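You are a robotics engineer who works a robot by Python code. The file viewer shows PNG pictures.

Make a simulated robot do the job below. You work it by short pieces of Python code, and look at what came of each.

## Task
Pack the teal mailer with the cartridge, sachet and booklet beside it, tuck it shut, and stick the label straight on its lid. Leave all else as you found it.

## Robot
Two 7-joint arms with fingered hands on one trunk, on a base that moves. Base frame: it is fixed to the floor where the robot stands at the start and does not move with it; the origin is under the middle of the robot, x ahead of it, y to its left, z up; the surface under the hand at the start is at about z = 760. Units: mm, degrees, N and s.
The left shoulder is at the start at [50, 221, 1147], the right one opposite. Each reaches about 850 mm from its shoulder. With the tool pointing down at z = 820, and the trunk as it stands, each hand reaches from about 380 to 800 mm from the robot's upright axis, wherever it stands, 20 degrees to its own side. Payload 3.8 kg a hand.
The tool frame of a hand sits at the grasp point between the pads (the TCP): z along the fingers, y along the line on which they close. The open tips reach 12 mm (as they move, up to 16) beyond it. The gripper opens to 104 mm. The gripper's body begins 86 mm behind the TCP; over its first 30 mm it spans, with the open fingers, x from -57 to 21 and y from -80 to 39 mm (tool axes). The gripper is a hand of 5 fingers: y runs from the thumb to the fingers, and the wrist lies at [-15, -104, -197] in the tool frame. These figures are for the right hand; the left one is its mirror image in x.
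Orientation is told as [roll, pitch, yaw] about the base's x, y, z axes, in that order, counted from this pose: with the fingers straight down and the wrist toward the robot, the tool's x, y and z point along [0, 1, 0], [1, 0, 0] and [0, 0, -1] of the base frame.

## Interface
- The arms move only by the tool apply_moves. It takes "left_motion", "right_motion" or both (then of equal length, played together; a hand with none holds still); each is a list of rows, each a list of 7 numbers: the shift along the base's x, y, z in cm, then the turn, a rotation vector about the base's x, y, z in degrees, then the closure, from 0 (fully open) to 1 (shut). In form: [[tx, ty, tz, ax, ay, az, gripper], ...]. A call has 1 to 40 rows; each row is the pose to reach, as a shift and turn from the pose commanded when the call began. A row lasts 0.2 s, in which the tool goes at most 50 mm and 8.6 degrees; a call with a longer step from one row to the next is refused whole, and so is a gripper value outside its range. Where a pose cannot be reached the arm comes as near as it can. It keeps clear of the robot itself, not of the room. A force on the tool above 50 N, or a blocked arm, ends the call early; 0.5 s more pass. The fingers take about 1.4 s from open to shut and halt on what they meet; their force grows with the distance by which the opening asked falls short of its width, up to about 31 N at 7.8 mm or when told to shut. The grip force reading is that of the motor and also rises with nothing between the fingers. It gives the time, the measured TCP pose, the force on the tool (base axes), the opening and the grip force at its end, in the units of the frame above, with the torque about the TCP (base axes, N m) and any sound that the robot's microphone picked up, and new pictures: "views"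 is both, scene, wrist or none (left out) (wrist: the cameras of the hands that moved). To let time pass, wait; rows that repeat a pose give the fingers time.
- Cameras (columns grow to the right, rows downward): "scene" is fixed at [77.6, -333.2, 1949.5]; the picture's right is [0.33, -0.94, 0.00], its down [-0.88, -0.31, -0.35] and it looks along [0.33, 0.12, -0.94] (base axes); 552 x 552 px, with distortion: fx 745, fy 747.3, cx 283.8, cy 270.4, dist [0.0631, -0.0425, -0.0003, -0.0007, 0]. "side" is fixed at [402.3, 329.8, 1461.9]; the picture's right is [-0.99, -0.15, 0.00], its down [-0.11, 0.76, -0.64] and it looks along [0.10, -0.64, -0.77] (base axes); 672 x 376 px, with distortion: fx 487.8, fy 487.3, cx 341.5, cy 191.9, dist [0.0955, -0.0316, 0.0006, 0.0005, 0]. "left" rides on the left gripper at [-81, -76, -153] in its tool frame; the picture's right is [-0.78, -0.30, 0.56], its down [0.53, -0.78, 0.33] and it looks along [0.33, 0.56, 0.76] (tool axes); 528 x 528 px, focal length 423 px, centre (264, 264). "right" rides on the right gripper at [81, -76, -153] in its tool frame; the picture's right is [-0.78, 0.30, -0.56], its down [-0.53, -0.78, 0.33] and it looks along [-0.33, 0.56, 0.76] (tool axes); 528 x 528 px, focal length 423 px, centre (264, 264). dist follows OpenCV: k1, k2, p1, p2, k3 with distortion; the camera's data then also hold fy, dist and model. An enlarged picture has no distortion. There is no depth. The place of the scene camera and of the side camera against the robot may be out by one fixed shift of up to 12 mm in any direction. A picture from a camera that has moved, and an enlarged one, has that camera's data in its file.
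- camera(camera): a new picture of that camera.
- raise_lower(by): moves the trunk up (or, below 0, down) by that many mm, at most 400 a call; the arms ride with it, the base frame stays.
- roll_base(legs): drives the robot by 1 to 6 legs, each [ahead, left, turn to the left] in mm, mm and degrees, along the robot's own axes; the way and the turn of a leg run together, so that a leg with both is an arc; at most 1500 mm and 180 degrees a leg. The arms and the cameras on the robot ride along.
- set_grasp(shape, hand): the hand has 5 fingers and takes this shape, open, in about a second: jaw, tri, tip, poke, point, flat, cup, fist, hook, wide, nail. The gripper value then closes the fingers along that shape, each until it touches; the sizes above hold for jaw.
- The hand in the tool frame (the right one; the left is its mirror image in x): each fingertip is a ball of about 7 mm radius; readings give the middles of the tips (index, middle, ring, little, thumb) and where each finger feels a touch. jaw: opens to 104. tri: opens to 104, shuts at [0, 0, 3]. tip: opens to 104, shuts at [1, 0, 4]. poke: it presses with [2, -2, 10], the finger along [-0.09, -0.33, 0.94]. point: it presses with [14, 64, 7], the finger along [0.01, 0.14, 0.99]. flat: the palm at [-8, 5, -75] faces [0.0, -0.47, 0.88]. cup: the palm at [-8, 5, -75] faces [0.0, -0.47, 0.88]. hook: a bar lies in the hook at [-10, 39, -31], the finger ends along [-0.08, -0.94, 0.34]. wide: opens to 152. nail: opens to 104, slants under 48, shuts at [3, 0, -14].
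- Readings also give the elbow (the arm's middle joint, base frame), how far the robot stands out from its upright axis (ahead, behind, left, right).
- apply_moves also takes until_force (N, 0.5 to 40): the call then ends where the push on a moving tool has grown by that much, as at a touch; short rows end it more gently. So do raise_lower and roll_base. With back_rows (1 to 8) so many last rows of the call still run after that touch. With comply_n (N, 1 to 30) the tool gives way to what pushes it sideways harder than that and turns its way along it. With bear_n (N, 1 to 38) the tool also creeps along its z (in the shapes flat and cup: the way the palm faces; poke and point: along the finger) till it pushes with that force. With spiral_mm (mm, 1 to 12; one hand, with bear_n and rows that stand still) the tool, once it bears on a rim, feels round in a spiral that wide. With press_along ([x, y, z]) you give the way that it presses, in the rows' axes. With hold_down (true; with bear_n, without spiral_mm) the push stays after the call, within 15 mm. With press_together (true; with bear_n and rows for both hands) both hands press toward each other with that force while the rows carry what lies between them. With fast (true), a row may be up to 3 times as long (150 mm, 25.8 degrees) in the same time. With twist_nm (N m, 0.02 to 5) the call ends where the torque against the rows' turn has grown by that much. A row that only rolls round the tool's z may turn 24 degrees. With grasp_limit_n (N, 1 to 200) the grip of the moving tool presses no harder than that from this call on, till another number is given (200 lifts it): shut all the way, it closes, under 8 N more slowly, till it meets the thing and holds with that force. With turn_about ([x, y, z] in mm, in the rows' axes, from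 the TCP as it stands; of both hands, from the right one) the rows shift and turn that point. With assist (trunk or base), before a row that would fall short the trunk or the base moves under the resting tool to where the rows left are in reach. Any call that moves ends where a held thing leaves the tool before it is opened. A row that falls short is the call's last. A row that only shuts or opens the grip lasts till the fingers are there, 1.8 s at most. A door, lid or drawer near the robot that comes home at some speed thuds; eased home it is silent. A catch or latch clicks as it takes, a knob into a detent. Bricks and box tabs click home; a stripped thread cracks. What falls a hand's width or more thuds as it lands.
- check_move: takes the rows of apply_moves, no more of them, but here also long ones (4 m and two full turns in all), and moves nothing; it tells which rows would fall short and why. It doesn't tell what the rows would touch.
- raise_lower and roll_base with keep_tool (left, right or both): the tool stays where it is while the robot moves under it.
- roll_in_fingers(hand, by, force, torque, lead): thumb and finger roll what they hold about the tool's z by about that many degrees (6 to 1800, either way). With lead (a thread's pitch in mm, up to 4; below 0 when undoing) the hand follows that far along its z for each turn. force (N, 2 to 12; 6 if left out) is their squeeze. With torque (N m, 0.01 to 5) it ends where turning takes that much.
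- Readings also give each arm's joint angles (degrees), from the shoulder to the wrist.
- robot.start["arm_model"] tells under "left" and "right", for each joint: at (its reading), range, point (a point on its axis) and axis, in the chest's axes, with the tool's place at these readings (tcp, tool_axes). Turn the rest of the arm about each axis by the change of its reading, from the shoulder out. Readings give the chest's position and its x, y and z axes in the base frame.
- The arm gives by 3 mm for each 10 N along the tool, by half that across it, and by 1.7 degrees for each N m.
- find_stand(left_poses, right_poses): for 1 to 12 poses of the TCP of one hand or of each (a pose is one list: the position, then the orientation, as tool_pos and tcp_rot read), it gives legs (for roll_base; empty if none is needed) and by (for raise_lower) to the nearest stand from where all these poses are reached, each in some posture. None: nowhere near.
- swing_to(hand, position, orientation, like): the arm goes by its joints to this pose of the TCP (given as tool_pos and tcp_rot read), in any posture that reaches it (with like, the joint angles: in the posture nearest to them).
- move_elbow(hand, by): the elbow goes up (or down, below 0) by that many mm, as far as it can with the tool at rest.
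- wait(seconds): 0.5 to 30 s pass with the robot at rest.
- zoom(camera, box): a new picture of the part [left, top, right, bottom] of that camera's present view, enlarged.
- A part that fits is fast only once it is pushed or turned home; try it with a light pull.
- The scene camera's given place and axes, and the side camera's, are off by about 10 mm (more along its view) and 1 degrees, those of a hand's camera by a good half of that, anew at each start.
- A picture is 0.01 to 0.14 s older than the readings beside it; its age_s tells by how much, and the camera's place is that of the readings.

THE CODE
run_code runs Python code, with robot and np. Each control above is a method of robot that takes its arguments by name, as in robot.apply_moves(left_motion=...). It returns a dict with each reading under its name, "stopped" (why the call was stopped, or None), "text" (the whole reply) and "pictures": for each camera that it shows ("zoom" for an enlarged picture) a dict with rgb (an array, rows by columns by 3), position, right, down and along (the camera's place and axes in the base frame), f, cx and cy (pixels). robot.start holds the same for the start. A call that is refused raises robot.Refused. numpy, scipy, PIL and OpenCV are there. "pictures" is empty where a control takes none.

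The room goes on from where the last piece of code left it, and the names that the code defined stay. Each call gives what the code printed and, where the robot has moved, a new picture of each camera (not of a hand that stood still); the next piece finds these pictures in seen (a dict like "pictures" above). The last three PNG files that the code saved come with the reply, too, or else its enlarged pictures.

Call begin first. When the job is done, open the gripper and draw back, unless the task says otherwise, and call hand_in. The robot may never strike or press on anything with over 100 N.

Request:
begin()

```text
The code runs in /workdir/runs/start0.
time: 0.0
left_tool_pos: [506.6, -56.6, 994.7]
left_tcp_rot: [0.0, 0.0, -0.1]
left_wrist_force: [-0.4, -0.1, -0.1]
left_torque: [-0.02, -0.01, 0.0]
left_opening: 103.9
left_grip_force: 0.2
left_shape: jaw
left_fingertips: [[-6.2, 58.1, 2.7], [10.6, 58.6, 4.5], [27.3, 60.2, 1.3], [43.1, 56.2, -19.1], [0.4, -59.1, 2.2]]
left_joint angles: [52.2, -11.3, -37.2, 100.8, -5.0, -113.3, 36.5]
left_elbow: [266.0, 146.1, 959.5]
right_tool_pos: [375.2, -385.8, 992.5]
right_tcp_rot: [0.0, 0.0, 0.0]
right_wrist_force: [-0.3, 1.1, 0.5]
right_torque: [0.02, -0.02, -0.01]
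right_opening: 103.7
right_grip_force: 0.1
right_shape: jaw
right_fingertips: [[6.4, 58.4, 4.1], [-11.0, 59.0, 5.1], [-28.1, 58.2, 0.1], [-42.9, 56.6, -18.9], [0.2, -59.9, 2.1]]
right_joint angles: [-6.6, 49.6, 43.4, 136.8, 62.8, -97.1, 14.6]
right_elbow: [29.3, -455.9, 975.4]
trunk travel left (down, up): [-225.0, 231.0]
robot x, y, heading: [0.1, -0.2, 0.0]
stands out: [583.0, 325.0, 292.0, 530.0]
chest position: [11.1, -0.5, 1151.4]
chest axes: [[0.99, 0.0, -0.141], [0.0, 1.0, 0.0001], [0.141, -0.0001, 0.99]]
at 0 s; pictures: scene, right, left, side
```

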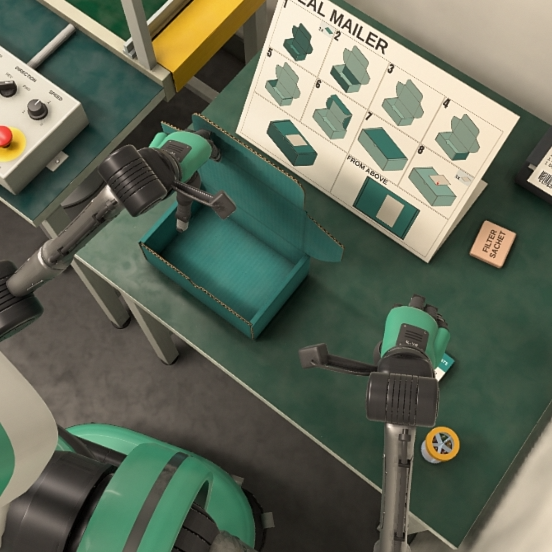

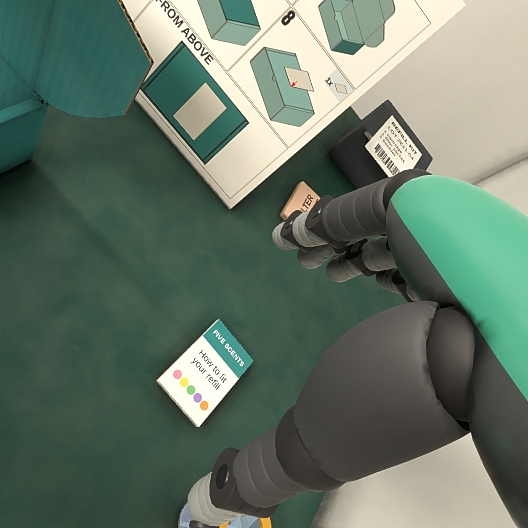

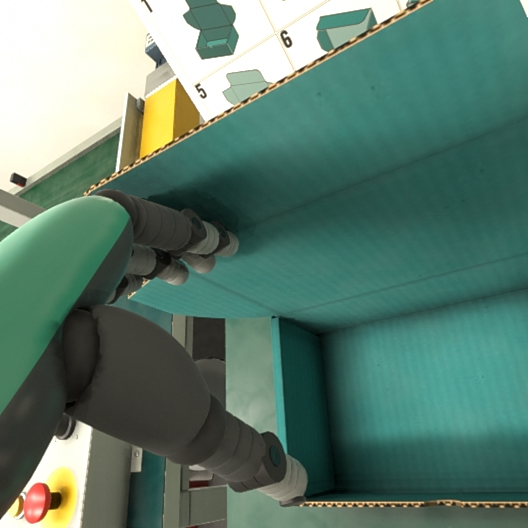

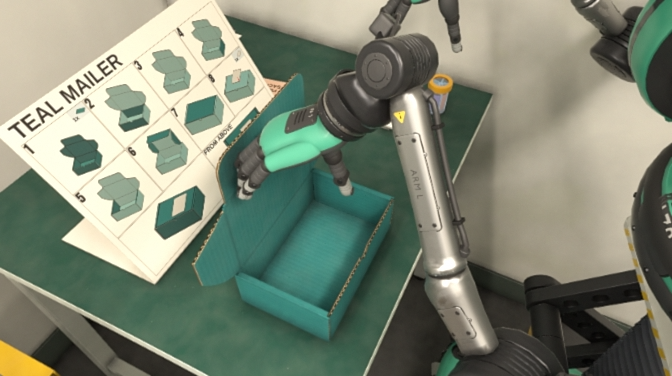

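```python
from PIL import Image
import cv2
def save(p,name):
    Image.fromarray(np.asarray(p['rgb']).astype(np.uint8)).save(name)
r=robot.zoom(camera='scene',box=[230,0,530,280]); save(r['pictures']['zoom'],'a.png')
print(r['pictures']['zoom']['rgb'].shape)
r=robot.zoom(camera='side',box=[0,0,280,290]); save(r['pictures']['zoom'],'b.png')
r=robot.zoom(camera='scene',box=[120,100,360,340]); save(r['pictures']['zoom'],'c.png')
print(robot.start.keys())
print(robot.start['arm_model'])
for k,p in robot.start['pictures'].items():
    print(k,{kk:vv for kk,vv in p.items() if kk!='rgb'})
```

```text
(552, 552, 3)
dict_keys(['stopped', 'text', 'time', 'left_tool_pos', 'left_tcp_rot', 'left_wrist_force', 'left_torque', 'left_opening', 'left_grip_force', 'left_shape', 'left_fingertips', 'left_joint angles', 'left_elbow', 'right_tool_pos', 'right_tcp_rot', 'right_wrist_force', 'right_torque', 'right_opening', 'right_grip_force', 'right_shape', 'right_fingertips', 'right_joint angles', 'right_elbow', 'trunk travel left (down, up)', 'robot x, y, heading', 'stands out', 'chest position', 'chest axes', 'pictures', 'arm_model'])
{'left': {'at': [52.21, -11.28, -37.25, 100.85, -4.99, -113.31, 36.49], 'range': [[-66.0, 170.0], [-23.0, 147.0], [-147.0, 147.0], [2.0, 144.0], [-164.0, 164.0], [-115.0, 115.0], [-172.0, 172.0]], 'point': [[39.7, 152.2, 0.2], [39.7, 221.2, 0.2], [107.6, 204.1, -52.4], [277.7, 146.5, -154.5], [327.8, 80.2, -83.8], [381.6, -41.5, 95.1], [420.5, -41.5, 56.3]], 'axis': [[0.0, -1.0, 0.0001], [0.6126, 0.0001, 0.7904], [-0.7751, 0.1958, 0.6008], [-0.4939, -0.7807, -0.3828], [-0.2412, 0.546, -0.8023], [-0.4194, -0.8042, -0.4212], [-0.7083, -0.0004, 0.7059]], 'slides': [False, False, False, False, False, False, False], 'tcp': [512.7, -56.5, -85.5], 'tool_axes': [[-0.0005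, 1.0, 0.0], [0.99, 0.0005, 0.1408], [0.1408, 0.0001, -0.99]]}, 'right': {'at': [-6.59, 49.63, 43.39, 136.75, 62.77, -97.15, 14.6], 'range': [[-66.0, 170.0], [-23.0, 147.0], [-147.0, 147.0], [2.0, 144.0], [-164.0, 164.0], [-115.0, 115.0], [-172.0, 172.0]], 'point': [[39.7, -151.9, 0.3], [39.7, -221.0, 0.3], [33.2, -287.7, -56.1], [41.2, -456.6, -174.7], [118.4, -455.4, -97.7], [249.9, -399.6, 73.5], [288.9, -399.6, 34.7]], 'axis': [[0.0, -1.0, 0.0001], [-0.9934, 0.0, 0.1145], [-0.0742, -0.7619, -0.6434], [-0.6191, -0.4706, 0.6287], [0.5897, 0.2502, 0.7679], [0.1778, -0.9677, 0.1787], [0.7084, -0.0002, -0.7059]], 'slides': [False, False, False, False, False, False, False], 'tcp': [381.1, -384.6, -107.0], 'tool_axes': [[0.0001, 1.0, -0.0001], [0.99, -0.0001, 0.1409], [0.1409, -0.0001, -0.99]]}}
scene {'position': array([  77.6, -333.2, 1949.5]), 'right': array([ 0.3292, -0.9443,  0.    ]), 'down': array([-0.884 , -0.3081, -0.3516]), 'along': array([ 0.332 ,  0.1157, -0.9362]), 'f': 745.0, 'cx': 283.8, 'cy': 270.4, 'fy': 747.3, 'dist': array([ 0.0631, -0.0425, -0.0003, -0.0007,  0.    ]), 'model': 'radial', 'age_s': 0.115}
right {'position': array([ 297.1, -302.8, 1144.6]), 'right': array([ 0.2961, -0.776 ,  0.5569]), 'down': array([-0.7768, -0.5349, -0.3324]), 'along': array([ 0.5558, -0.3341, -0.7612]), 'f': 422.9, 'cx': 264.0, 'cy': 264.0, 'age_s': 0.105}
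left {'position': array([ 428.5, -135.8, 1147.9]), 'right': array([-0.296 , -0.7757, -0.5573]), 'down': array([-0.7762,  0.5354, -0.3329]), 'along': array([ 0.5567,  0.334 , -0.7606]), 'f': 422.9, 'cx': 264.0, 'cy': 264.0, 'age_s': 0.087}
side {'position': array([ 402.3,  329.8, 1461.9]), 'right': array([-0.9888, -0.1494,  0.    ]), 'down': array([-0.1143,  0.7566, -0.6438]), 'along': array([ 0.0962, -0.6366, -0.7652]), 'f': 487.8, 'cx': 341.5, 'cy': 191.9, 'fy': 487.3, 'dist': array([ 0.0955, -0.0316,  0.0006,  0.0005,  0.    ]), 'model': 'radial', 'age_s': 0.12}
at 0 s; pictures: a.png, b.png, c.png
```

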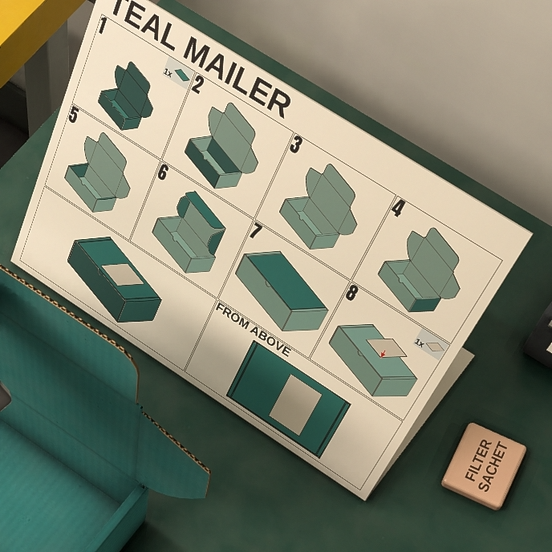

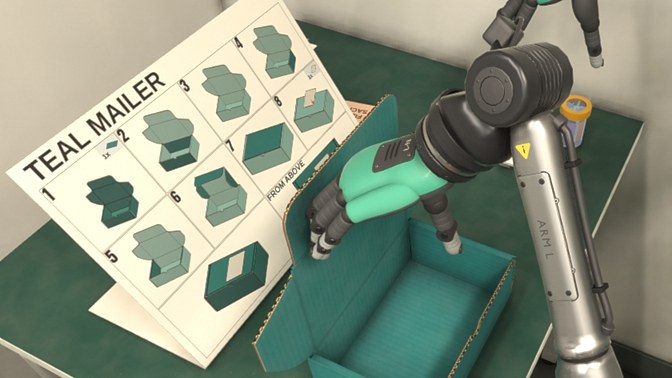

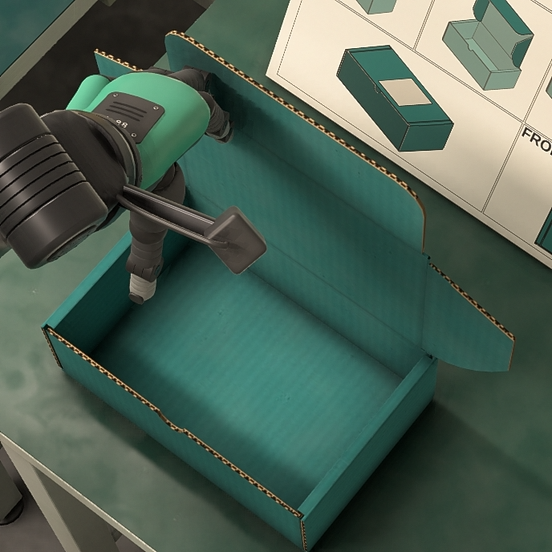

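```python
r=robot.zoom(camera='scene',box=[255,45,385,175]); save(r['pictures']['zoom'],'a.png')
r=robot.zoom(camera='scene',box=[345,115,475,245]); save(r['pictures']['zoom'],'b.png')
r=robot.zoom(camera='right',box=[130,0,360,230]); save(r['pictures']['zoom'],'c.png')
```

```text
at 0 s; pictures: a.png, b.png, c.png
```

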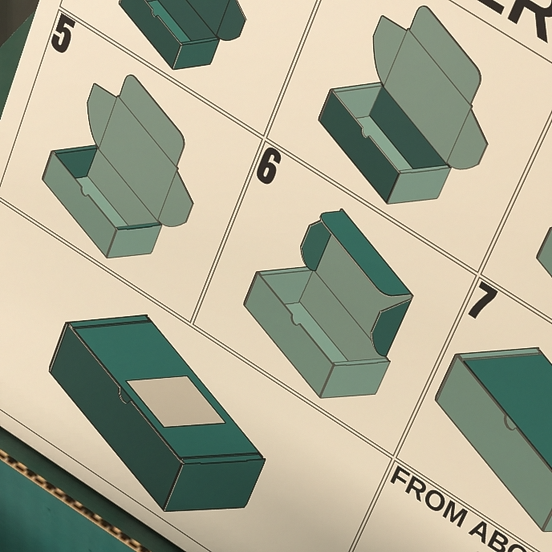

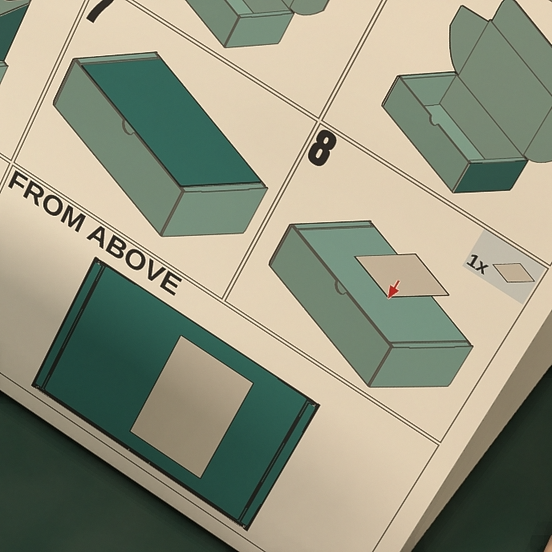

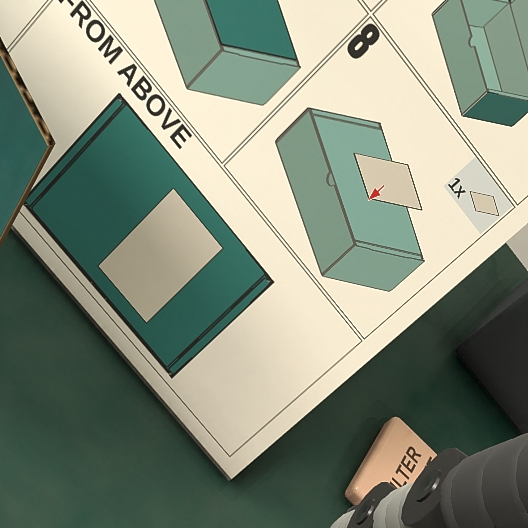

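```python
from scipy.spatial.transform import Rotation as Rot, Slerp
np.set_printoptions(precision=1,suppress=True,linewidth=150)
R0=np.array([[0,1,0],[1,0,0],[0,0,-1.]]).T
S={'r':robot.start}
G={'left':0.0,'right':0.0}
def rpy2R(rpy): return Rot.from_euler('xyz',rpy,degrees=True).as_matrix()@R0
def R2rpy(R): return Rot.from_matrix(R@R0.T).as_euler('xyz',degrees=True)
def upd(r):
    if 'left_tool_pos' in r: S['r']=r
    return r
def pos(h): return np.array(S['r'][h+'_tool_pos'],float)
def ori(h): return rpy2R(S['r'][h+'_tcp_rot'])
def rep(h,r=None):
    r=r or S['r']
    print(h,'pos',r[h+'_tool_pos'],'rot',r[h+'_tcp_rot'],'F',r[h+'_wrist_force'],'T',r[h+'_torque'],'open',r[h+'_opening'],'gf',r[h+'_grip_force'],'stop',r.get('stopped'),'t',r['time'])
def rows_to(h,wps,step=30.,astep=6.,g=None,p0=None,Rs=None):
    # wps: list of (pos, R or None)
    p0=pos(h) if p0 is None else p0; Rs=ori(h) if Rs is None else Rs
    g=G[h] if g is None else g
    rows=[]; pc=p0.copy(); Rc=Rs.copy()
    for p,R in wps:
        p=pc if p is None else np.array(p,float)
        R=Rc if R is None else (rpy2R(R) if np.ndim(R)==1 else R)
        rv=Rot.from_matrix(R@Rc.T).as_rotvec()
        n=int(max(1,np.ceil(np.linalg.norm(p-pc)/step),np.ceil(np.degrees(np.linalg.norm(rv))/astep)))
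        for i in range(1,n+1):
            pi=pc+(p-pc)*i/n; Ri=Rot.from_rotvec(rv*i/n).as_matrix()@Rc
            rows.append(list((pi-p0)/10)+list(Rot.from_matrix(Ri@Rs.T).as_rotvec(degrees=True))+[g])
        pc,Rc=p,R
    return [[float(x) for x in r] for r in rows]
def go(h,p=None,R=None,step=30.,astep=6.,g=None,wps=None,quiet=False,**kw):
    wps=wps or [(p,R)]
    rows=rows_to(h,wps,step,astep,g)
    if g is not None: G[h]=g
    assert len(rows)<=40,len(rows)
    r=upd(robot.apply_moves(**{h+'_motion':rows},**kw))
    if not quiet: rep(h,r)
    return r
def chk(h,p=None,R=None,wps=None,step=45,astep=8):
    rows=rows_to(h,wps or [(p,R)],step,astep)
    r=robot.check_move(**{h+'_motion':rows[:40]}); print(r['text']); return r
def grip(h,g,n=1,**kw):
    G[h]=g
    r=upd(robot.apply_moves(**{h+'_motion':[[0,0,0,0,0,0,g]]*n},**kw)); rep(h,r); return r
def ray(p,uv):
    u,v=uv; f=p['f']; fy=p.get('fy',f)
    x=(u-p['cx'])/f; y=(v-p['cy'])/fy
    if p.get('dist') is not None:
        K=np.array([[f,0,p['cx']],[0,fy,p['cy']],[0,0,1]])
        x,y=cv2.undistortPoints(np.array([[[u,v]]],float),K,np.array(p['dist'],float))[0,0]
    d=x*np.array(p['right'])+y*np.array(p['down'])+np.array(p['along'])
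    return np.array(p['position'],float),d/np.linalg.norm(d)
def onz(p,uv,z):
    o,d=ray(p,uv); return o+d*(z-o[2])/d[2]
def onplane(p,uv,q,n):
    o,d=ray(p,uv); return o+d*np.dot(np.array(q)-o,n)/np.dot(d,n)
def tri(*obs):
    A=np.zeros((3,3));b=np.zeros(3);rs=[]
    for p,uv in obs:
        o,d=ray(p,uv);M=np.eye(3)-np.outer(d,d);A+=M;b+=M@o;rs.append((o,M))
    X=np.linalg.solve(A,b)
    return X,[round(float(np.linalg.norm(M@(X-o))),1) for o,M in rs]
def proj(p,X):
    X=np.array(X,float)-p['position']
    c=np.array([X@p['right'],X@p['down'],X@p['along']]);x,y=c[0]/c[2],c[1]/c[2]
    if p.get('dist') is not None:
        k1,k2,p1,p2,k3=p['dist'];r2=x*x+y*y;k=1+k1*r2+k2*r2*r2+k3*r2**3
        x,y=x*k+2*p1*x*y+p2*(r2+2*x*x),y*k+p1*(r2+2*y*y)+2*p2*x*y
    return np.array([p['cx']+p['f']*x,p['cy']+p.get('fy',p['f'])*y])
def cam(c): return robot.camera(camera=c)['pictures'][c]
def zm(c,box,name=None):
    p=robot.zoom(camera=c,box=[int(b) for b in box])['pictures']['zoom']
    if name: save(p,name)
    return p
P0=robot.start['pictures']
r=go('left',wps=[([470,-50,1010],None),([430,120,1080],None)])
print(r['text'])
```

```text
left pos [428.7, 119.8, 1078.9] rot [0.0, 0.0, -0.1] F [0.2, 0.2, -0.4] T [-0.04, 0.02, 0.02] open 103.9 gf 0.1 stop None t 4.1
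time: 4.1
left_tool_pos: [428.7, 119.8, 1078.9]
left_tcp_rot: [0.0, 0.0, -0.1]
left_wrist_force: [0.2, 0.2, -0.4]
left_torque: [-0.04, 0.02, 0.02]
left_opening: 103.9
left_grip_force: 0.1
left_shape: jaw
left_fingertips: [[-6.2, 58.1, 2.7], [10.6, 58.6, 4.5], [27.3, 60.2, 1.3], [43.1, 56.2, -19.1], [0.4, -59.1, 2.2]]
left_joint angles: [114.3, 55.0, -80.6, 130.5, 76.0, -91.7, 74.3]
left_elbow: [230.9, 443.1, 1203.9]
right_tool_pos: [374.1, -385.7, 991.6]
right_tcp_rot: [0.0, 0.0, 0.0]
right_wrist_force: [0.8, 0.5, 0.2]
right_torque: [0.01, -0.02, 0.01]
right_opening: 103.7
right_grip_force: 0.1
right_shape: jaw
right_fingertips: [[6.4, 58.4, 4.1], [-11.0, 59.0, 5.1], [-28.1, 58.2, 0.1], [-42.9, 56.6, -18.9], [0.2, -59.9, 2.1]]
right_joint angles: [-6.6, 49.6, 43.3, 136.7, 62.7, -97.1, 14.5]
right_elbow: [29.3, -455.9, 975.4]
left joints allow a turn about the tool's z of: [220.0, -130.0]
trunk travel left (down, up): [-225.0, 231.0]
robot x, y, heading: [0.1, -0.2, 0.0]
stands out: [505.0, 325.0, 505.0, 530.0]
chest position: [11.3, -0.8, 1151.6]
chest axes: [[0.99, 0.0, -0.1411], [0.0, 1.0, 0.0004], [0.1411, -0.0004, 0.99]]
at 4 s; pictures: scene, left, side
```

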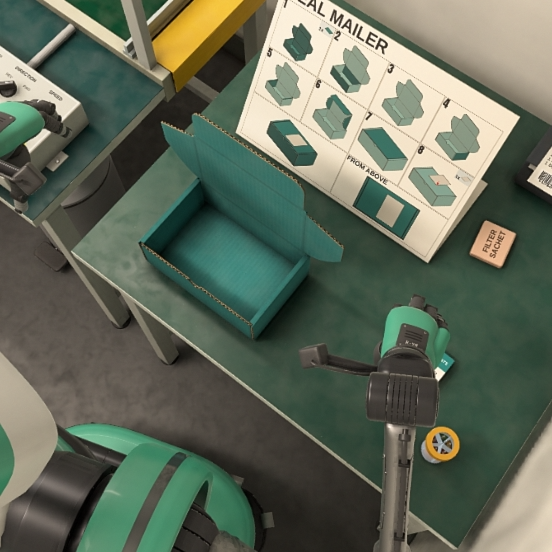

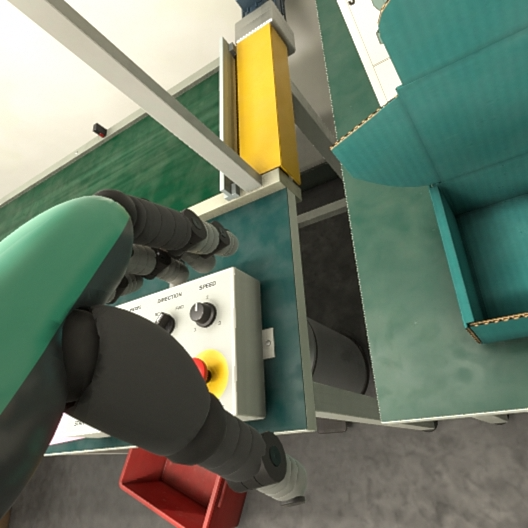

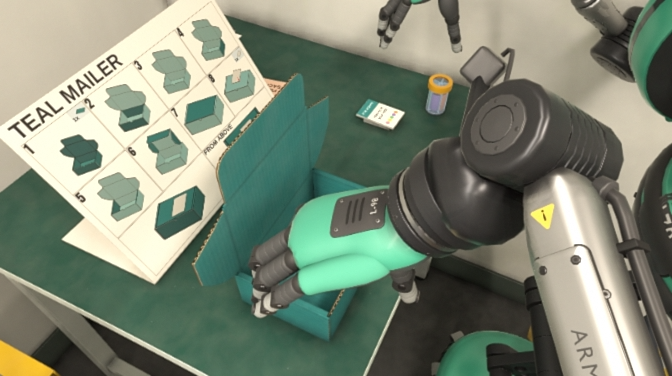

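```python
P1=dict(seen)
Z1=zm('scene',[125,100,365,340],'a.png')
Z2=zm('side',[330,50,490,140],'b.png')
Z3=zm('right',[270,80,450,260],'c.png')
print({k:v for k,v in Z2.items() if k!='rgb'})
```

```text
{'position': array([ 402.3,  329.8, 1461.9]), 'right': array([-1. , -0.1,  0. ]), 'down': array([-0.1,  0.8, -0.6]), 'along': array([ 0.1, -0.6, -0.8]), 'f': 2056.3, 'cx': 50.2, 'cy': 594.5, 'age_s': 0.097}
at 4 s; pictures: a.png, b.png, c.png
```

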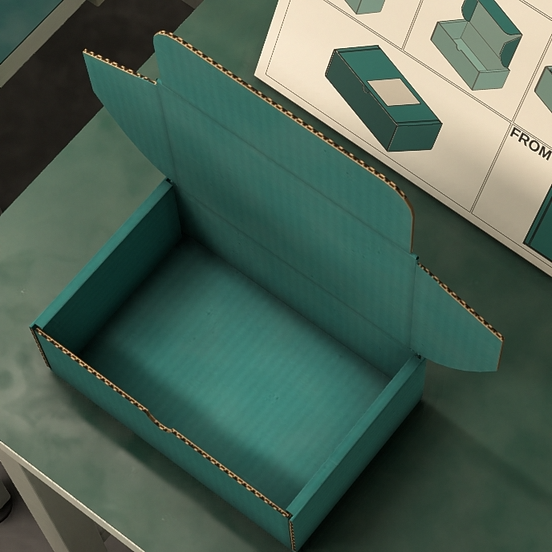

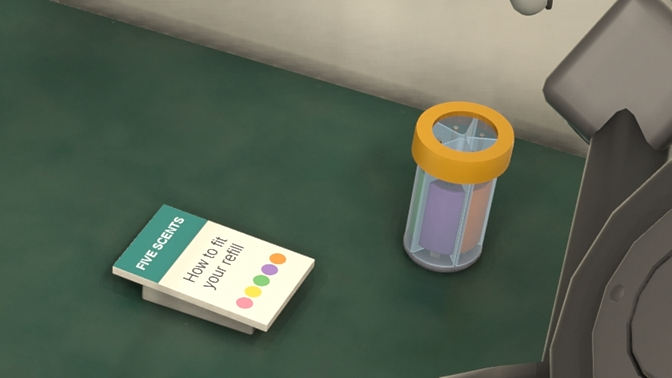

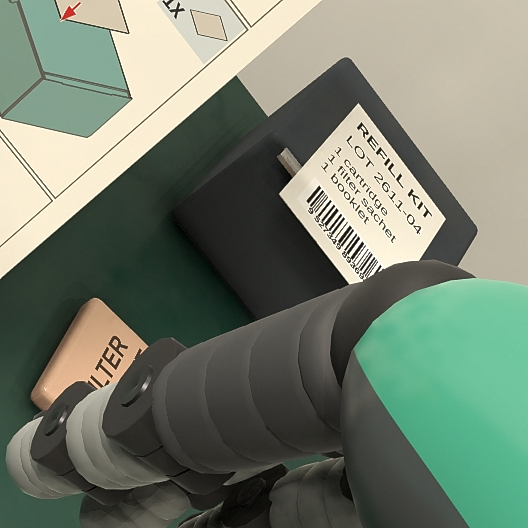

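```python
np.set_printoptions(precision=2,suppress=True,linewidth=150)
sd=P0['side']; L0=P0['left']; Rr=P0['right']; L1=P1['left']
def show(p,box,name,s=3):
    im=Image.fromarray(np.asarray(p['rgb']).astype(np.uint8)).crop(box); im=im.resize((im.width*s,im.height*s),Image.BICUBIC); im.save(name)
show(sd,(180,60,420,350),'a.png',3)
print('FL top',tri((Z1,(35,327)),(sd,(332,315)),(L1,(470,325))))
print('FR top',tri((Z1,(291,516)),(sd,(393,198))))
print('BL top',tri((Z1,(168,181)),(sd,(238,276)),(L1,(433,186)),(L0,(275,318))))
print('BR top',tri((Z1,(419,357)),(sd,(313,169))))
print('flapL tip',tri((Z1,(84,51)),(sd,(193,264)),(L1,(332,149))))
print('flapR tip',tri((Z1,(503,338)),(P1['side'],(328,97))))
print('table corner',tri((P1['scene'],(73,255)),(L1,(381,423))))
print('cart top',tri((P1['scene'],(442,443)),(Z2,(464,130))))
for a,b in [((165,205),(219,319)),((112,268),(253,357)),((267,325),(197,426)),((314,259),(156,379))]:
    pass
for uv in [(165,205),(112,268),(267,325),(314,259)]: print(onz(Z2,uv,778))
for uv in [(219,319),(253,357),(197,426),(156,379)]: print(onz(Rr,uv,778))
print('sachet',[onz(P1['scene'],uv,770) for uv in [(484,219),(517,233),(502,268),(470,255)]])
```

```text
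FL top (array([452.85,  42.11, 844.49]), [14.0, 9.9, 11.9])
FR top (array([ 382.8 , -181.82,  839.82]), [12.6, 12.6])
BL top (array([592.35,   1.1 , 844.8 ]), [17.8, 11.1, 8.9, 4.7])
BR top (array([ 522.77, -225.14,  839.66]), [14.4, 14.4])
flapL tip (array([611.19,  54.63, 956.64]), [14.1, 12.7, 9.6])
flapR tip (array([ 505.81, -281.66,  953.69]), [12.1, 12.1])
table corner (array([472.56, 258.77, 528.49]), [1.6, 1.6])
cart top (array([ 310.27, -506.9 ,  836.38]), [15.7, 15.7])
[ 468.91 -508.26  778.  ]
[ 489.6  -455.45  778.  ]
[ 409.26 -425.11  778.  ]
[ 389.87 -477.43  778.  ]
[ 476.76 -439.09  778.  ]
[ 460.05 -489.19  778.  ]
[ 376.41 -458.96  778.  ]
[ 396.31 -406.6   778.  ]
sachet [array([ 699.12, -483.13,  770.  ]), array([ 691.91, -542.5 ,  770.  ]), array([ 621.  , -533.34,  770.  ]), array([ 626.28, -476.95,  770.  ])]
at 4 s; pictures: a.png
```

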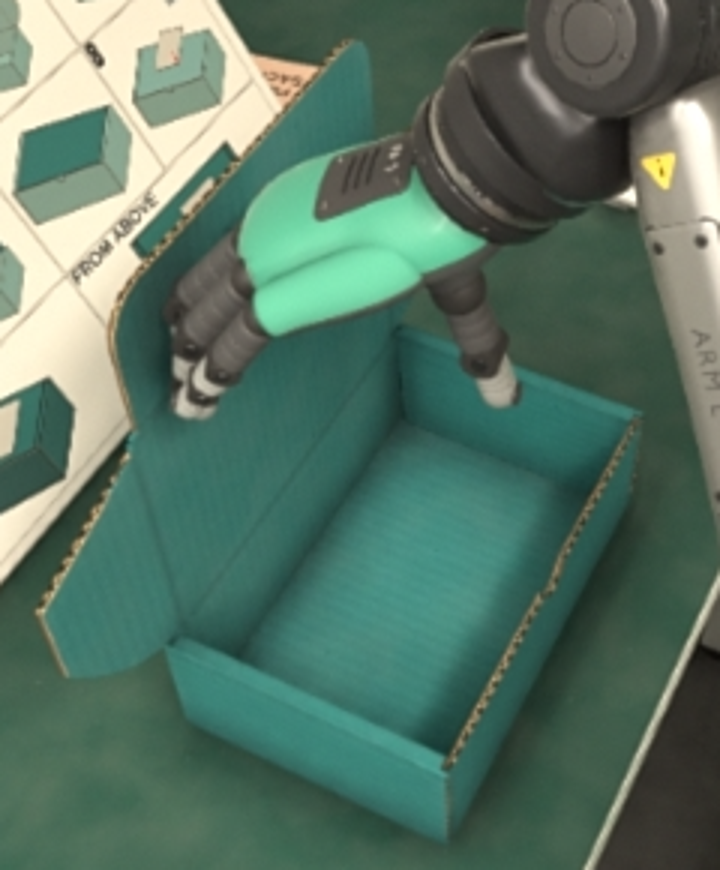

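```python
sc=P1['scene']
for n,uv in dict(FLc=(73,255),FRc=(460,547),Redge=(552,418),backedge1=(350,10),backedge2=(552,125),Ledge=(250,62),board_bl=(236,133),board_br=(428,262),board_back=(487,182),disp=(517,182)).items():
    print(n,onz(sc,uv,760))
V=[]
def grab(c):
    p=dict(cam(c)); 
    if c in('left','right'): p['tp']=pos(c); p['tR']=ori(c)
    p['cam']=c
    V.append(p); return p
p=grab('right')
go('right',[450,-400,1020],[0,0,0]); p=grab('right'); save(p,'a.png')
go('right',[520,-450,1020],[0,0,-20]); p=grab('right'); save(p,'b.png')
print(S['r']['right_elbow'],S['r']['right_joint angles'])
```

```text
FLc [407.24 163.31 760.  ]
FRc [ 172.63 -577.24  760.  ]
Redge [ 404.71 -666.68  760.  ]
backedge1 [1051.27 -130.4   760.  ]
backedge2 [ 926.78 -555.06  760.  ]
Ledge [875.35  12.55 760.  ]
board_bl [723.1  -15.79 760.  ]
board_br [ 595.   -413.94  760.  ]
board_back [ 776.04 -471.99  760.  ]
disp [ 793.2  -521.89  760.  ]
right pos [422.9, -394.9, 1009.1] rot [-0.1, 0.4, 0.2] F [-0.6, 0.1, -0.2] T [0.03, 0.0, -0.01] open 103.7 gf 0.1 stop stopped in row 3 (right hand): the arm was blocked; the commanded pose is now the measured one t 5.1
right pos [428.3, -395.8, 1010.2] rot [-0.3, 0.6, -1.4] F [0.9, 0.1, 0.5] T [-0.02, 0.0, -0.04] open 103.7 gf 0.0 stop stopped in row 2 (right hand): the arm was blocked; the commanded pose is now the measured one t 6.0
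[65.6, -486.3, 1024.5] [3.2, 61.9, 31.3, 125.3, 64.5, -91.7, 19.0]
at 6 s; pictures: scene, right, side, a.png, b.png
```

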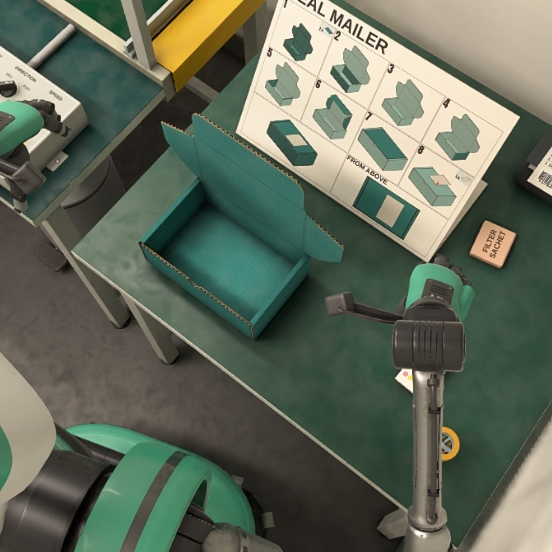

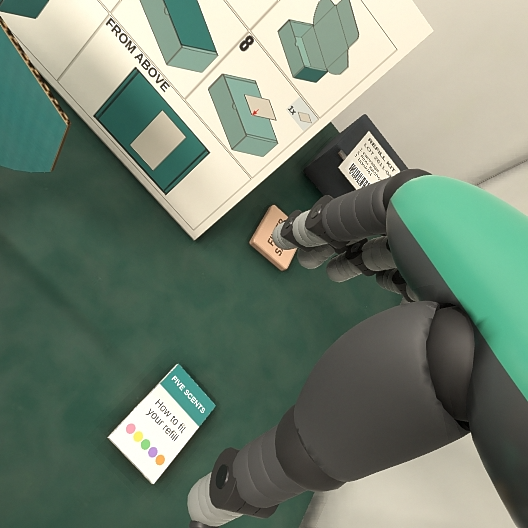

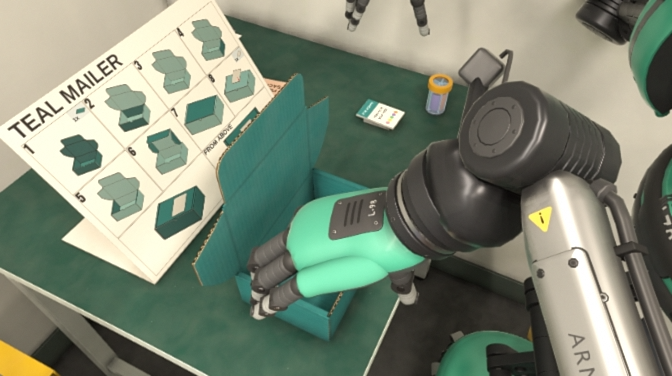

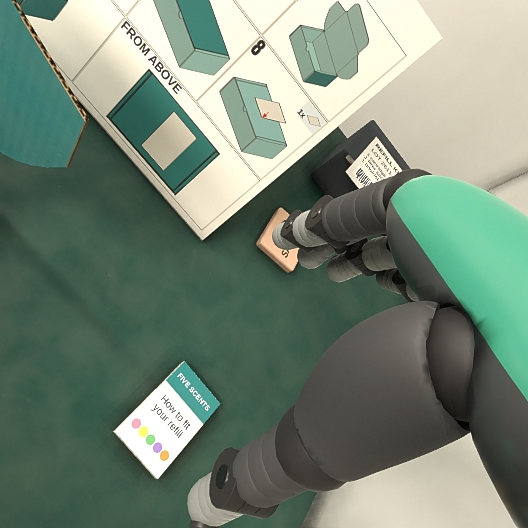

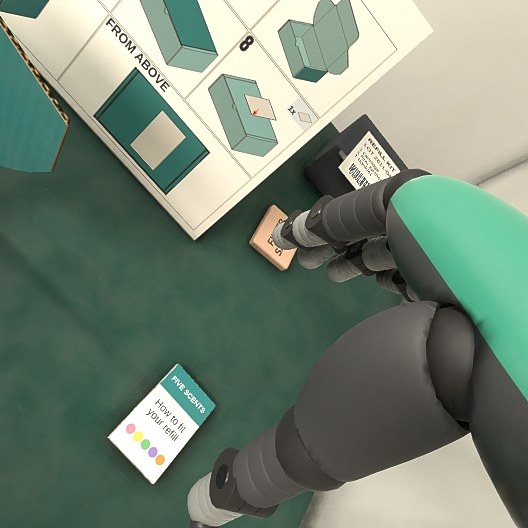

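```python
th=np.radians(-17.6); U=np.array([np.cos(th),np.sin(th),0]); Vv=np.array([-np.sin(th),np.cos(th),0])
def uv(p): p=np.array(p,float); return np.array([p@U,p@Vv,p[2]])
r=upd(robot.move_elbow(hand='right',by=-100)); print(r['text'])
print(uv(r['right_elbow']))
chk('right',[520,-450,1020],[0,0,-20])
```

```text
time: 7.4
left_tool_pos: [427.9, 120.8, 1079.2]
left_tcp_rot: [0.0, 0.0, -0.1]
left_wrist_force: [0.5, -0.5, 0.3]
left_torque: [-0.01, 0.02, 0.03]
left_opening: 103.9
left_grip_force: 0.0
left_shape: jaw
left_fingertips: [[-6.2, 58.1, 2.7], [10.6, 58.6, 4.5], [27.3, 60.2, 1.3], [43.1, 56.2, -19.1], [0.4, -59.1, 2.2]]
left_joint angles: [114.3, 54.9, -80.6, 130.4, 76.0, -91.8, 74.3]
left_elbow: [233.2, 443.2, 1205.3]
right_tool_pos: [427.8, -397.8, 1010.8]
right_tcp_rot: [-0.2, 0.5, -1.4]
right_wrist_force: [0.4, -0.3, 0.1]
right_torque: [0.01, 0.02, 0.0]
right_opening: 103.7
right_grip_force: 0.1
right_shape: jaw
right_fingertips: [[6.4, 58.4, 4.1], [-11.0, 59.0, 5.1], [-28.1, 58.2, 0.1], [-42.9, 56.6, -18.9], [0.2, -59.9, 2.1]]
right_joint angles: [25.7, 34.4, 26.9, 125.1, 42.2, -114.2, 1.9]
right_elbow: [145.0, -395.1, 933.8]
the right forearm leant on something, up to 9 N
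trunk travel left (down, up): [-225.0, 231.0]
robot x, y, heading: [0.1, -0.2, 0.0]
stands out: [505.0, 325.0, 505.0, 463.0]
chest position: [10.7, -0.6, 1152.3]
chest axes: [[0.9901, 0.0, -0.1404], [0.0, 1.0, -0.0001], [0.1404, 0.0001, 0.9901]]
stops so far: 2
[ 257.68 -332.76  933.8 ]
every row is in reach
right fingertips at the last pose, as now bent (base frame): [[578.0, -464.0, 1017.0], [573.0, -481.0, 1016.0], [567.0, -497.0, 1019.0], [560.0, -510.0, 1038.0], [466.0, -430.0, 1018.0]]
at 7 s; pictures: scene, side
```

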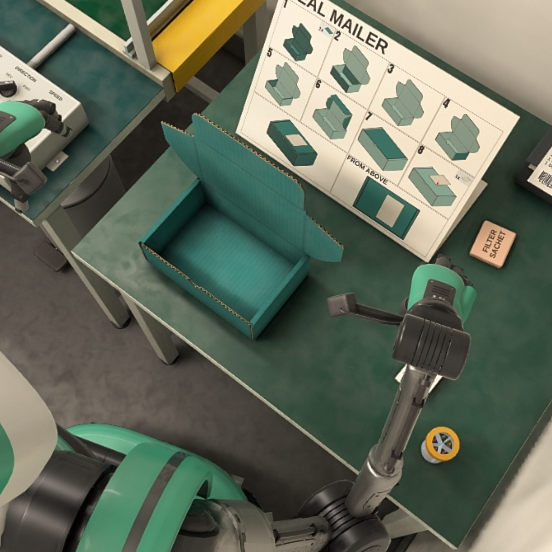

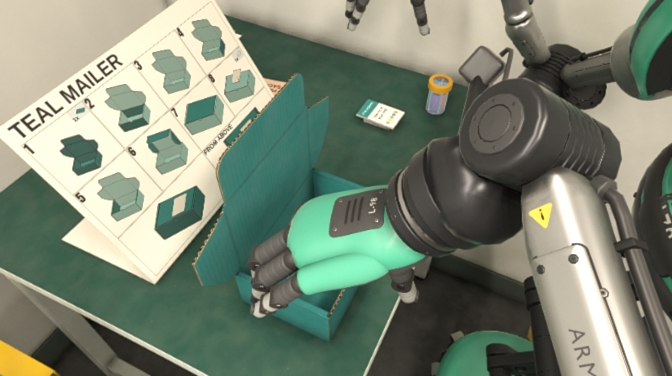

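```python
AM=robot.start['arm_model']
def fk(h,q):
    m=AM[h]; T=np.eye(4); pts=[]
    for i in range(7):
        a=np.array(m['axis'][i]); a=a/np.linalg.norm(a); p=np.array(m['point'][i])
        pts.append((T@np.r_[p,1])[:3])
        Ri=Rot.from_rotvec(a*np.radians(q[i]-m['at'][i])).as_matrix()
        Ti=np.eye(4);Ti[:3,:3]=Ri;Ti[:3,3]=p-Ri@p; T=T@Ti
    return (T@np.r_[m['tcp'],1])[:3],T[:3,:3]@np.array(m['tool_axes']).T,np.array(pts)
def chest(): return np.array(S['r']['chest position']),np.array(S['r']['chest axes']).T
def fkw(h,q,ch=None):
    c,C=ch or chest(); p,R,pts=fk(h,q); return c+C@p,C@R,c+pts@C.T
p,R,pts=fkw('right',S['r']['right_joint angles']); print(p,R2rpy(R),pts[3])
from scipy.optimize import least_squares
def ik(h,p,R,q0=None,ch=None,q2=None,w=0.002):
    q0=np.array(S['r'][h+'_joint angles'] if q0 is None else q0,float); rg=np.array(AM[h]['range'])
    R=rpy2R(R) if np.ndim(R)==1 else R
    def f(q):
        pp,RR,_=fkw(h,q,ch)
        e=[pp-p,Rot.from_matrix(RR@R.T).as_rotvec(degrees=True)*3,w*(q-q0)]
        if q2 is not None: e.append([(q[1]-q2)*0.1])
        return np.concatenate(e)
    s=least_squares(f,np.clip(q0,rg[:,0]+.1,rg[:,1]-.1),bounds=(rg[:,0],rg[:,1]))
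    return s.x,np.linalg.norm(s.fun[:6]),fkw(h,s.x,ch)[2]
STD=('time','left_','right_','trunk travel','robot x','stands out','chest ','left joints allow','right joints allow','stops so far')
def extra(r):
    ex=[l for l in r['text'].split('\n') if not l.startswith(STD)]
    if ex: print('  >>',' | '.join(ex))
    return ex
def rep(h,r=None):
    r=r or S['r']
    print(h,'uvz',uv(r[h+'_tool_pos']).round(1),'rot',r[h+'_tcp_rot'],'F',uv(r[h+'_wrist_force']).round(1),'T',r[h+'_torque'],'op',r[h+'_opening'],'gf',r[h+'_grip_force'],'elb',uv(r[h+'_elbow']).round(0),'t',r['time'])
    extra(r)
def W(u,v,z): return u*U+v*Vv+np.array([0,0,z])
Y0=-17.6
r=go('right',W(470,-200,1010),[0,0,0],step=20)
print(r['right_joint angles'])
```

```text
[ 428.62 -398.77 1010.61] [-0.05  0.39 -1.35] [ 145.97 -397.58  932.65]
right uvz [ 470.6 -200.2 1007.4] rot [0.0, 0.1, -0.1] F [-0.7  0.1 -0.4] T [-0.01, 0.02, -0.01] op 103.7 gf 0.1 elb [ 226. -379.  945.] t 8.8
[14.2, 42.4, 25.8, 139.4, 52.5, -110.3, 18.9]
at 9 s; pictures: scene, right, side
```

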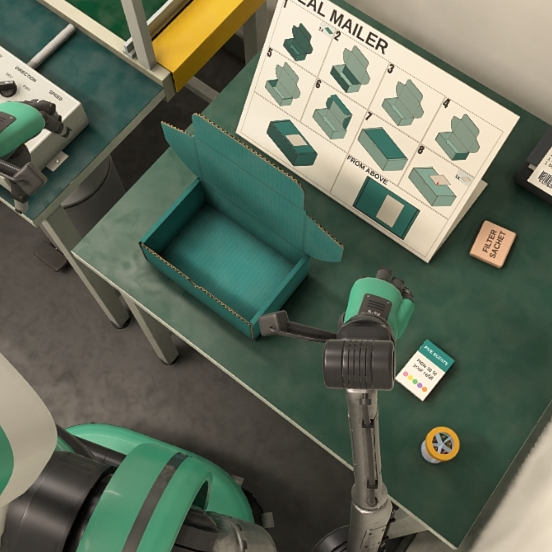

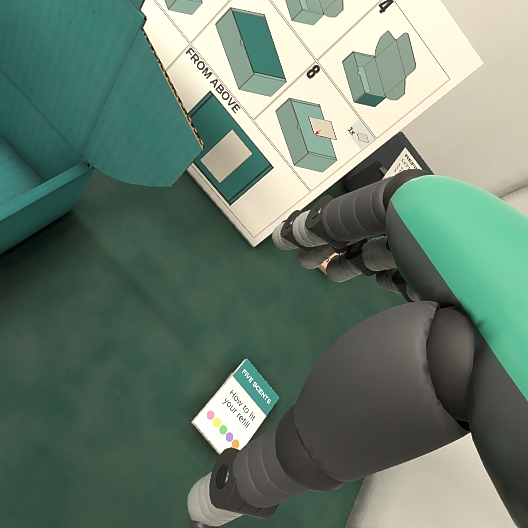

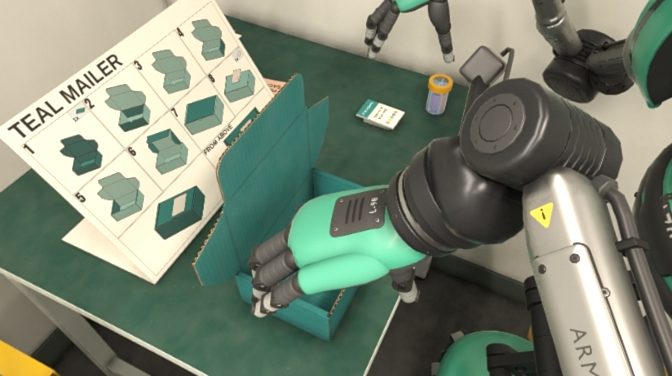

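```python
p=grab('right'); save(p,'a.png')
r=upd(robot.move_elbow(hand='left',by=-100)); rep('left')
r=upd(robot.raise_lower(by=120,keep_tool='both')); rep('left'); rep('right')
print(r['chest position'],r['chest axes'],r['trunk travel left (down, up)'],r['stands out'],r['left_joint angles'],r['right_joint angles'])
```

```text
left uvz [ 371.6  244.7 1079.3] rot [-0.1, 0.0, 0.0] F [-0.3  0.1  1.2] T [0.01, -0.02, 0.01] op 103.9 gf 0.1 elb [ 131.  478. 1110.] t 10.1
left uvz [ 373.1  244.5 1078.6] rot [0.0, 0.1, -0.1] F [-0.   0.4 -0.6] T [0.0, 0.0, 0.0] op 103.9 gf 0.1 elb [  70.  471. 1192.] t 12.6
right uvz [ 472.2 -200.6 1006. ] rot [0.0, 0.2, -0.1] F [-0.3 -0.1  0.8] T [-0.02, 0.03, 0.01] op 103.7 gf 0.1 elb [ 123. -369. 1036.] t 12.6
[-18.6, 0.5, 1273.8] [[0.9994, 0.0, -0.0342], [0.0, 1.0, 0.0], [0.0342, 0.0, 0.9994]] [-345.0, 111.0] [505.0, 325.0, 500.0, 462.0] [65.1, 51.1, -62.0, 130.1, 45.9, -92.9, 67.9] [-8.0, 33.5, 18.9, 133.2, 36.4, -88.8, 10.5]
at 13 s; pictures: scene, side, a.png
```

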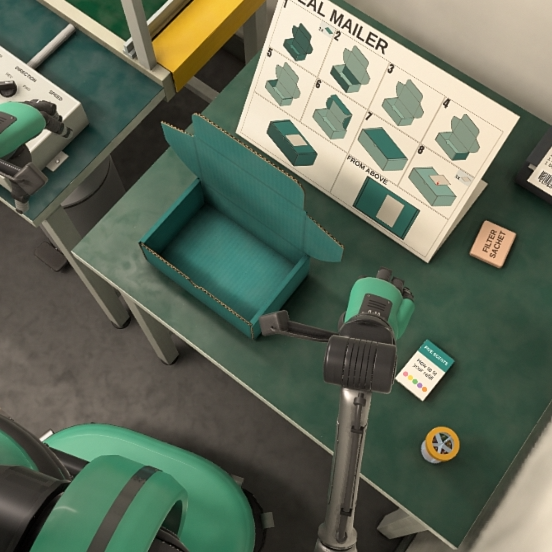

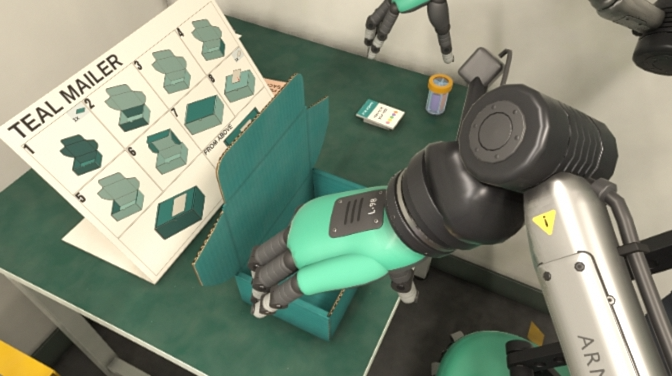

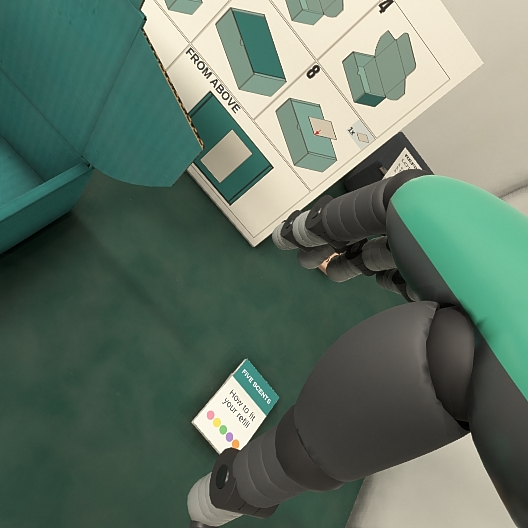

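```python
r=upd(robot.roll_base(legs=[[24,76,0],[0,0,-17.6]])); rep('left'); rep('right'); print(r['robot x, y, heading'],r['stands out'])
```

```text
left uvz [ 429.1  201.9 1079.6] rot [0.0, 0.0, -17.8] F [0.4 0.1 0. ] T [0.0, 0.0, 0.01] op 103.9 gf 0.1 elb [ 209.  512. 1195.] t 14.8
right uvz [ 387.3 -252.7 1008.3] rot [0.3, 0.0, -18.0] F [-0.3  0.3  0. ] T [0.0, 0.01, -0.02] op 103.7 gf 0.0 elb [   2. -309. 1033.] t 14.8
[28.6, 79.3, -18.2] [505.0, 350.0, 502.0, 460.0]
at 15 s; pictures: scene, right, left, side
```

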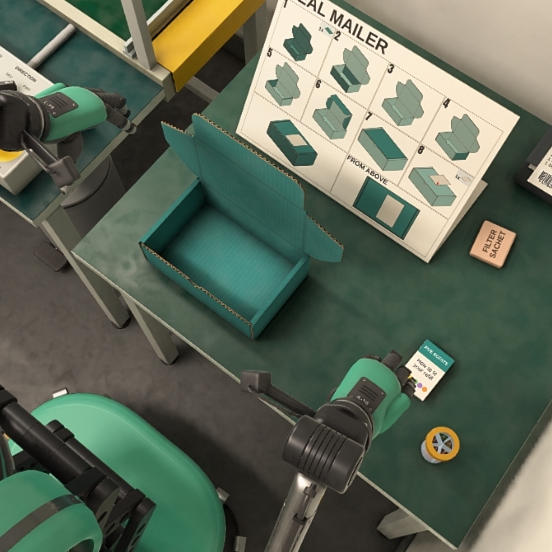

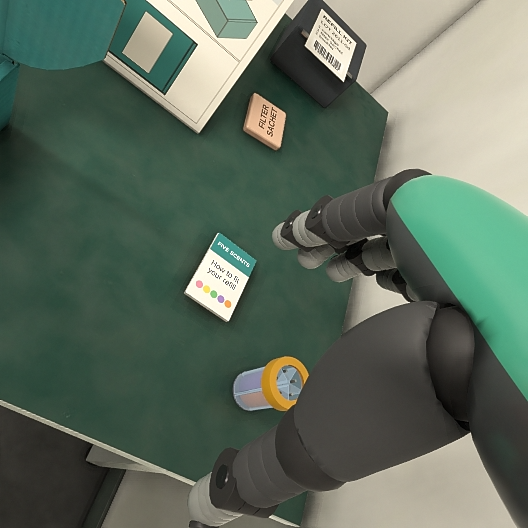

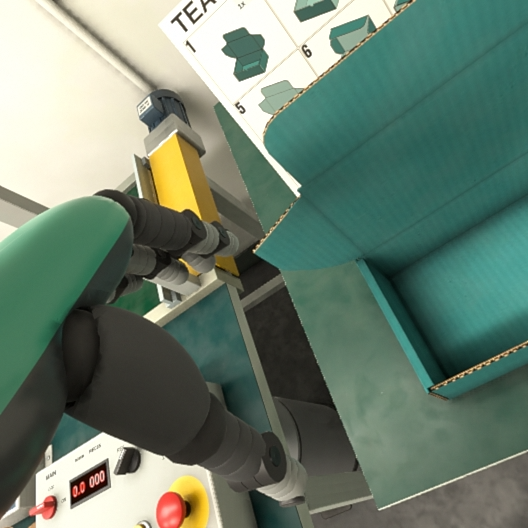

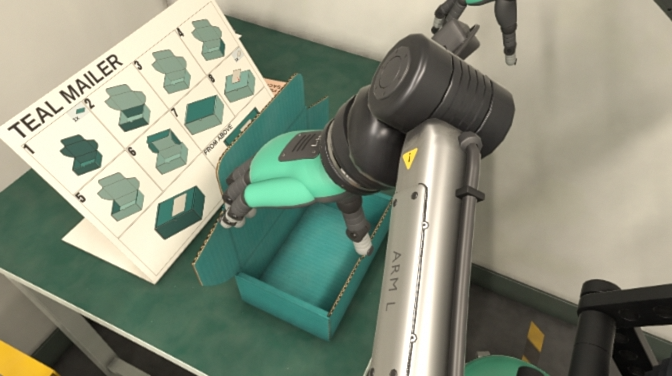

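```python
class Halt(Exception): pass
def guard(r):
    if r.get('stopped'): raise Halt(r['stopped'])
    if 'leant' in r['text']: raise Halt('leant')
    if uv(r['right_elbow'])[1]<-405: raise Halt('elbow near wall')
    return r
def g2(h,u,v,z,yaw=0,pitch=0,roll=0,**kw):
    return guard(go(h,W(u,v,z),RT(yaw,pitch,roll),**kw))
def RT(yaw=0,pitch=0,roll=0):
    # orientation in table axes: roll about u, pitch about v, yaw about z
    return Rot.from_euler('z',Y0,degrees=True).as_matrix()@rpy2R([roll,pitch,yaw])
grab('right'); grab('left')
g2('right',480,-270,960,0); grab('right')
g2('right',560,-290,930,-15); save(grab('right'),'a.png')
g2('right',560,-270,960,20); save(grab('right'),'b.png')
g2('right',480,-240,980,30,-15); save(grab('right'),'c.png')
```

```text
right uvz [ 480.3 -270.1  958.6] rot [-0.1, 0.2, -17.3] F [ 0.1 -0.1  0.1] T [0.01, -0.01, -0.01] op 103.7 gf 0.0 elb [  68. -307. 1039.] t 16.1
right uvz [ 560.1 -290.6  929.8] rot [-0.1, 0.0, -32.8] F [-0.9 -0.5  0.4] T [0.01, 0.05, 0.0] op 103.7 gf 0.1 elb [ 136. -277. 1042.] t 17.3
right uvz [ 560.6 -270.1  960.8] rot [0.1, -0.4, 2.4] F [-0.3 -0.7 -0.4] T [-0.02, 0.0, 0.02] op 103.7 gf 0.1 elb [ 152. -303. 1066.] t 19.0
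right uvz [ 479.8 -240.5  980.6] rot [-0.1, -15.0, 12.2] F [-0.3 -0.4 -0.2] T [-0.02, -0.05, 0.02] op 103.7 gf 0.0 elb [  47. -310. 1035.] t 20.1
at 20 s; pictures: scene, right, side, a.png, b.png, c.png
```

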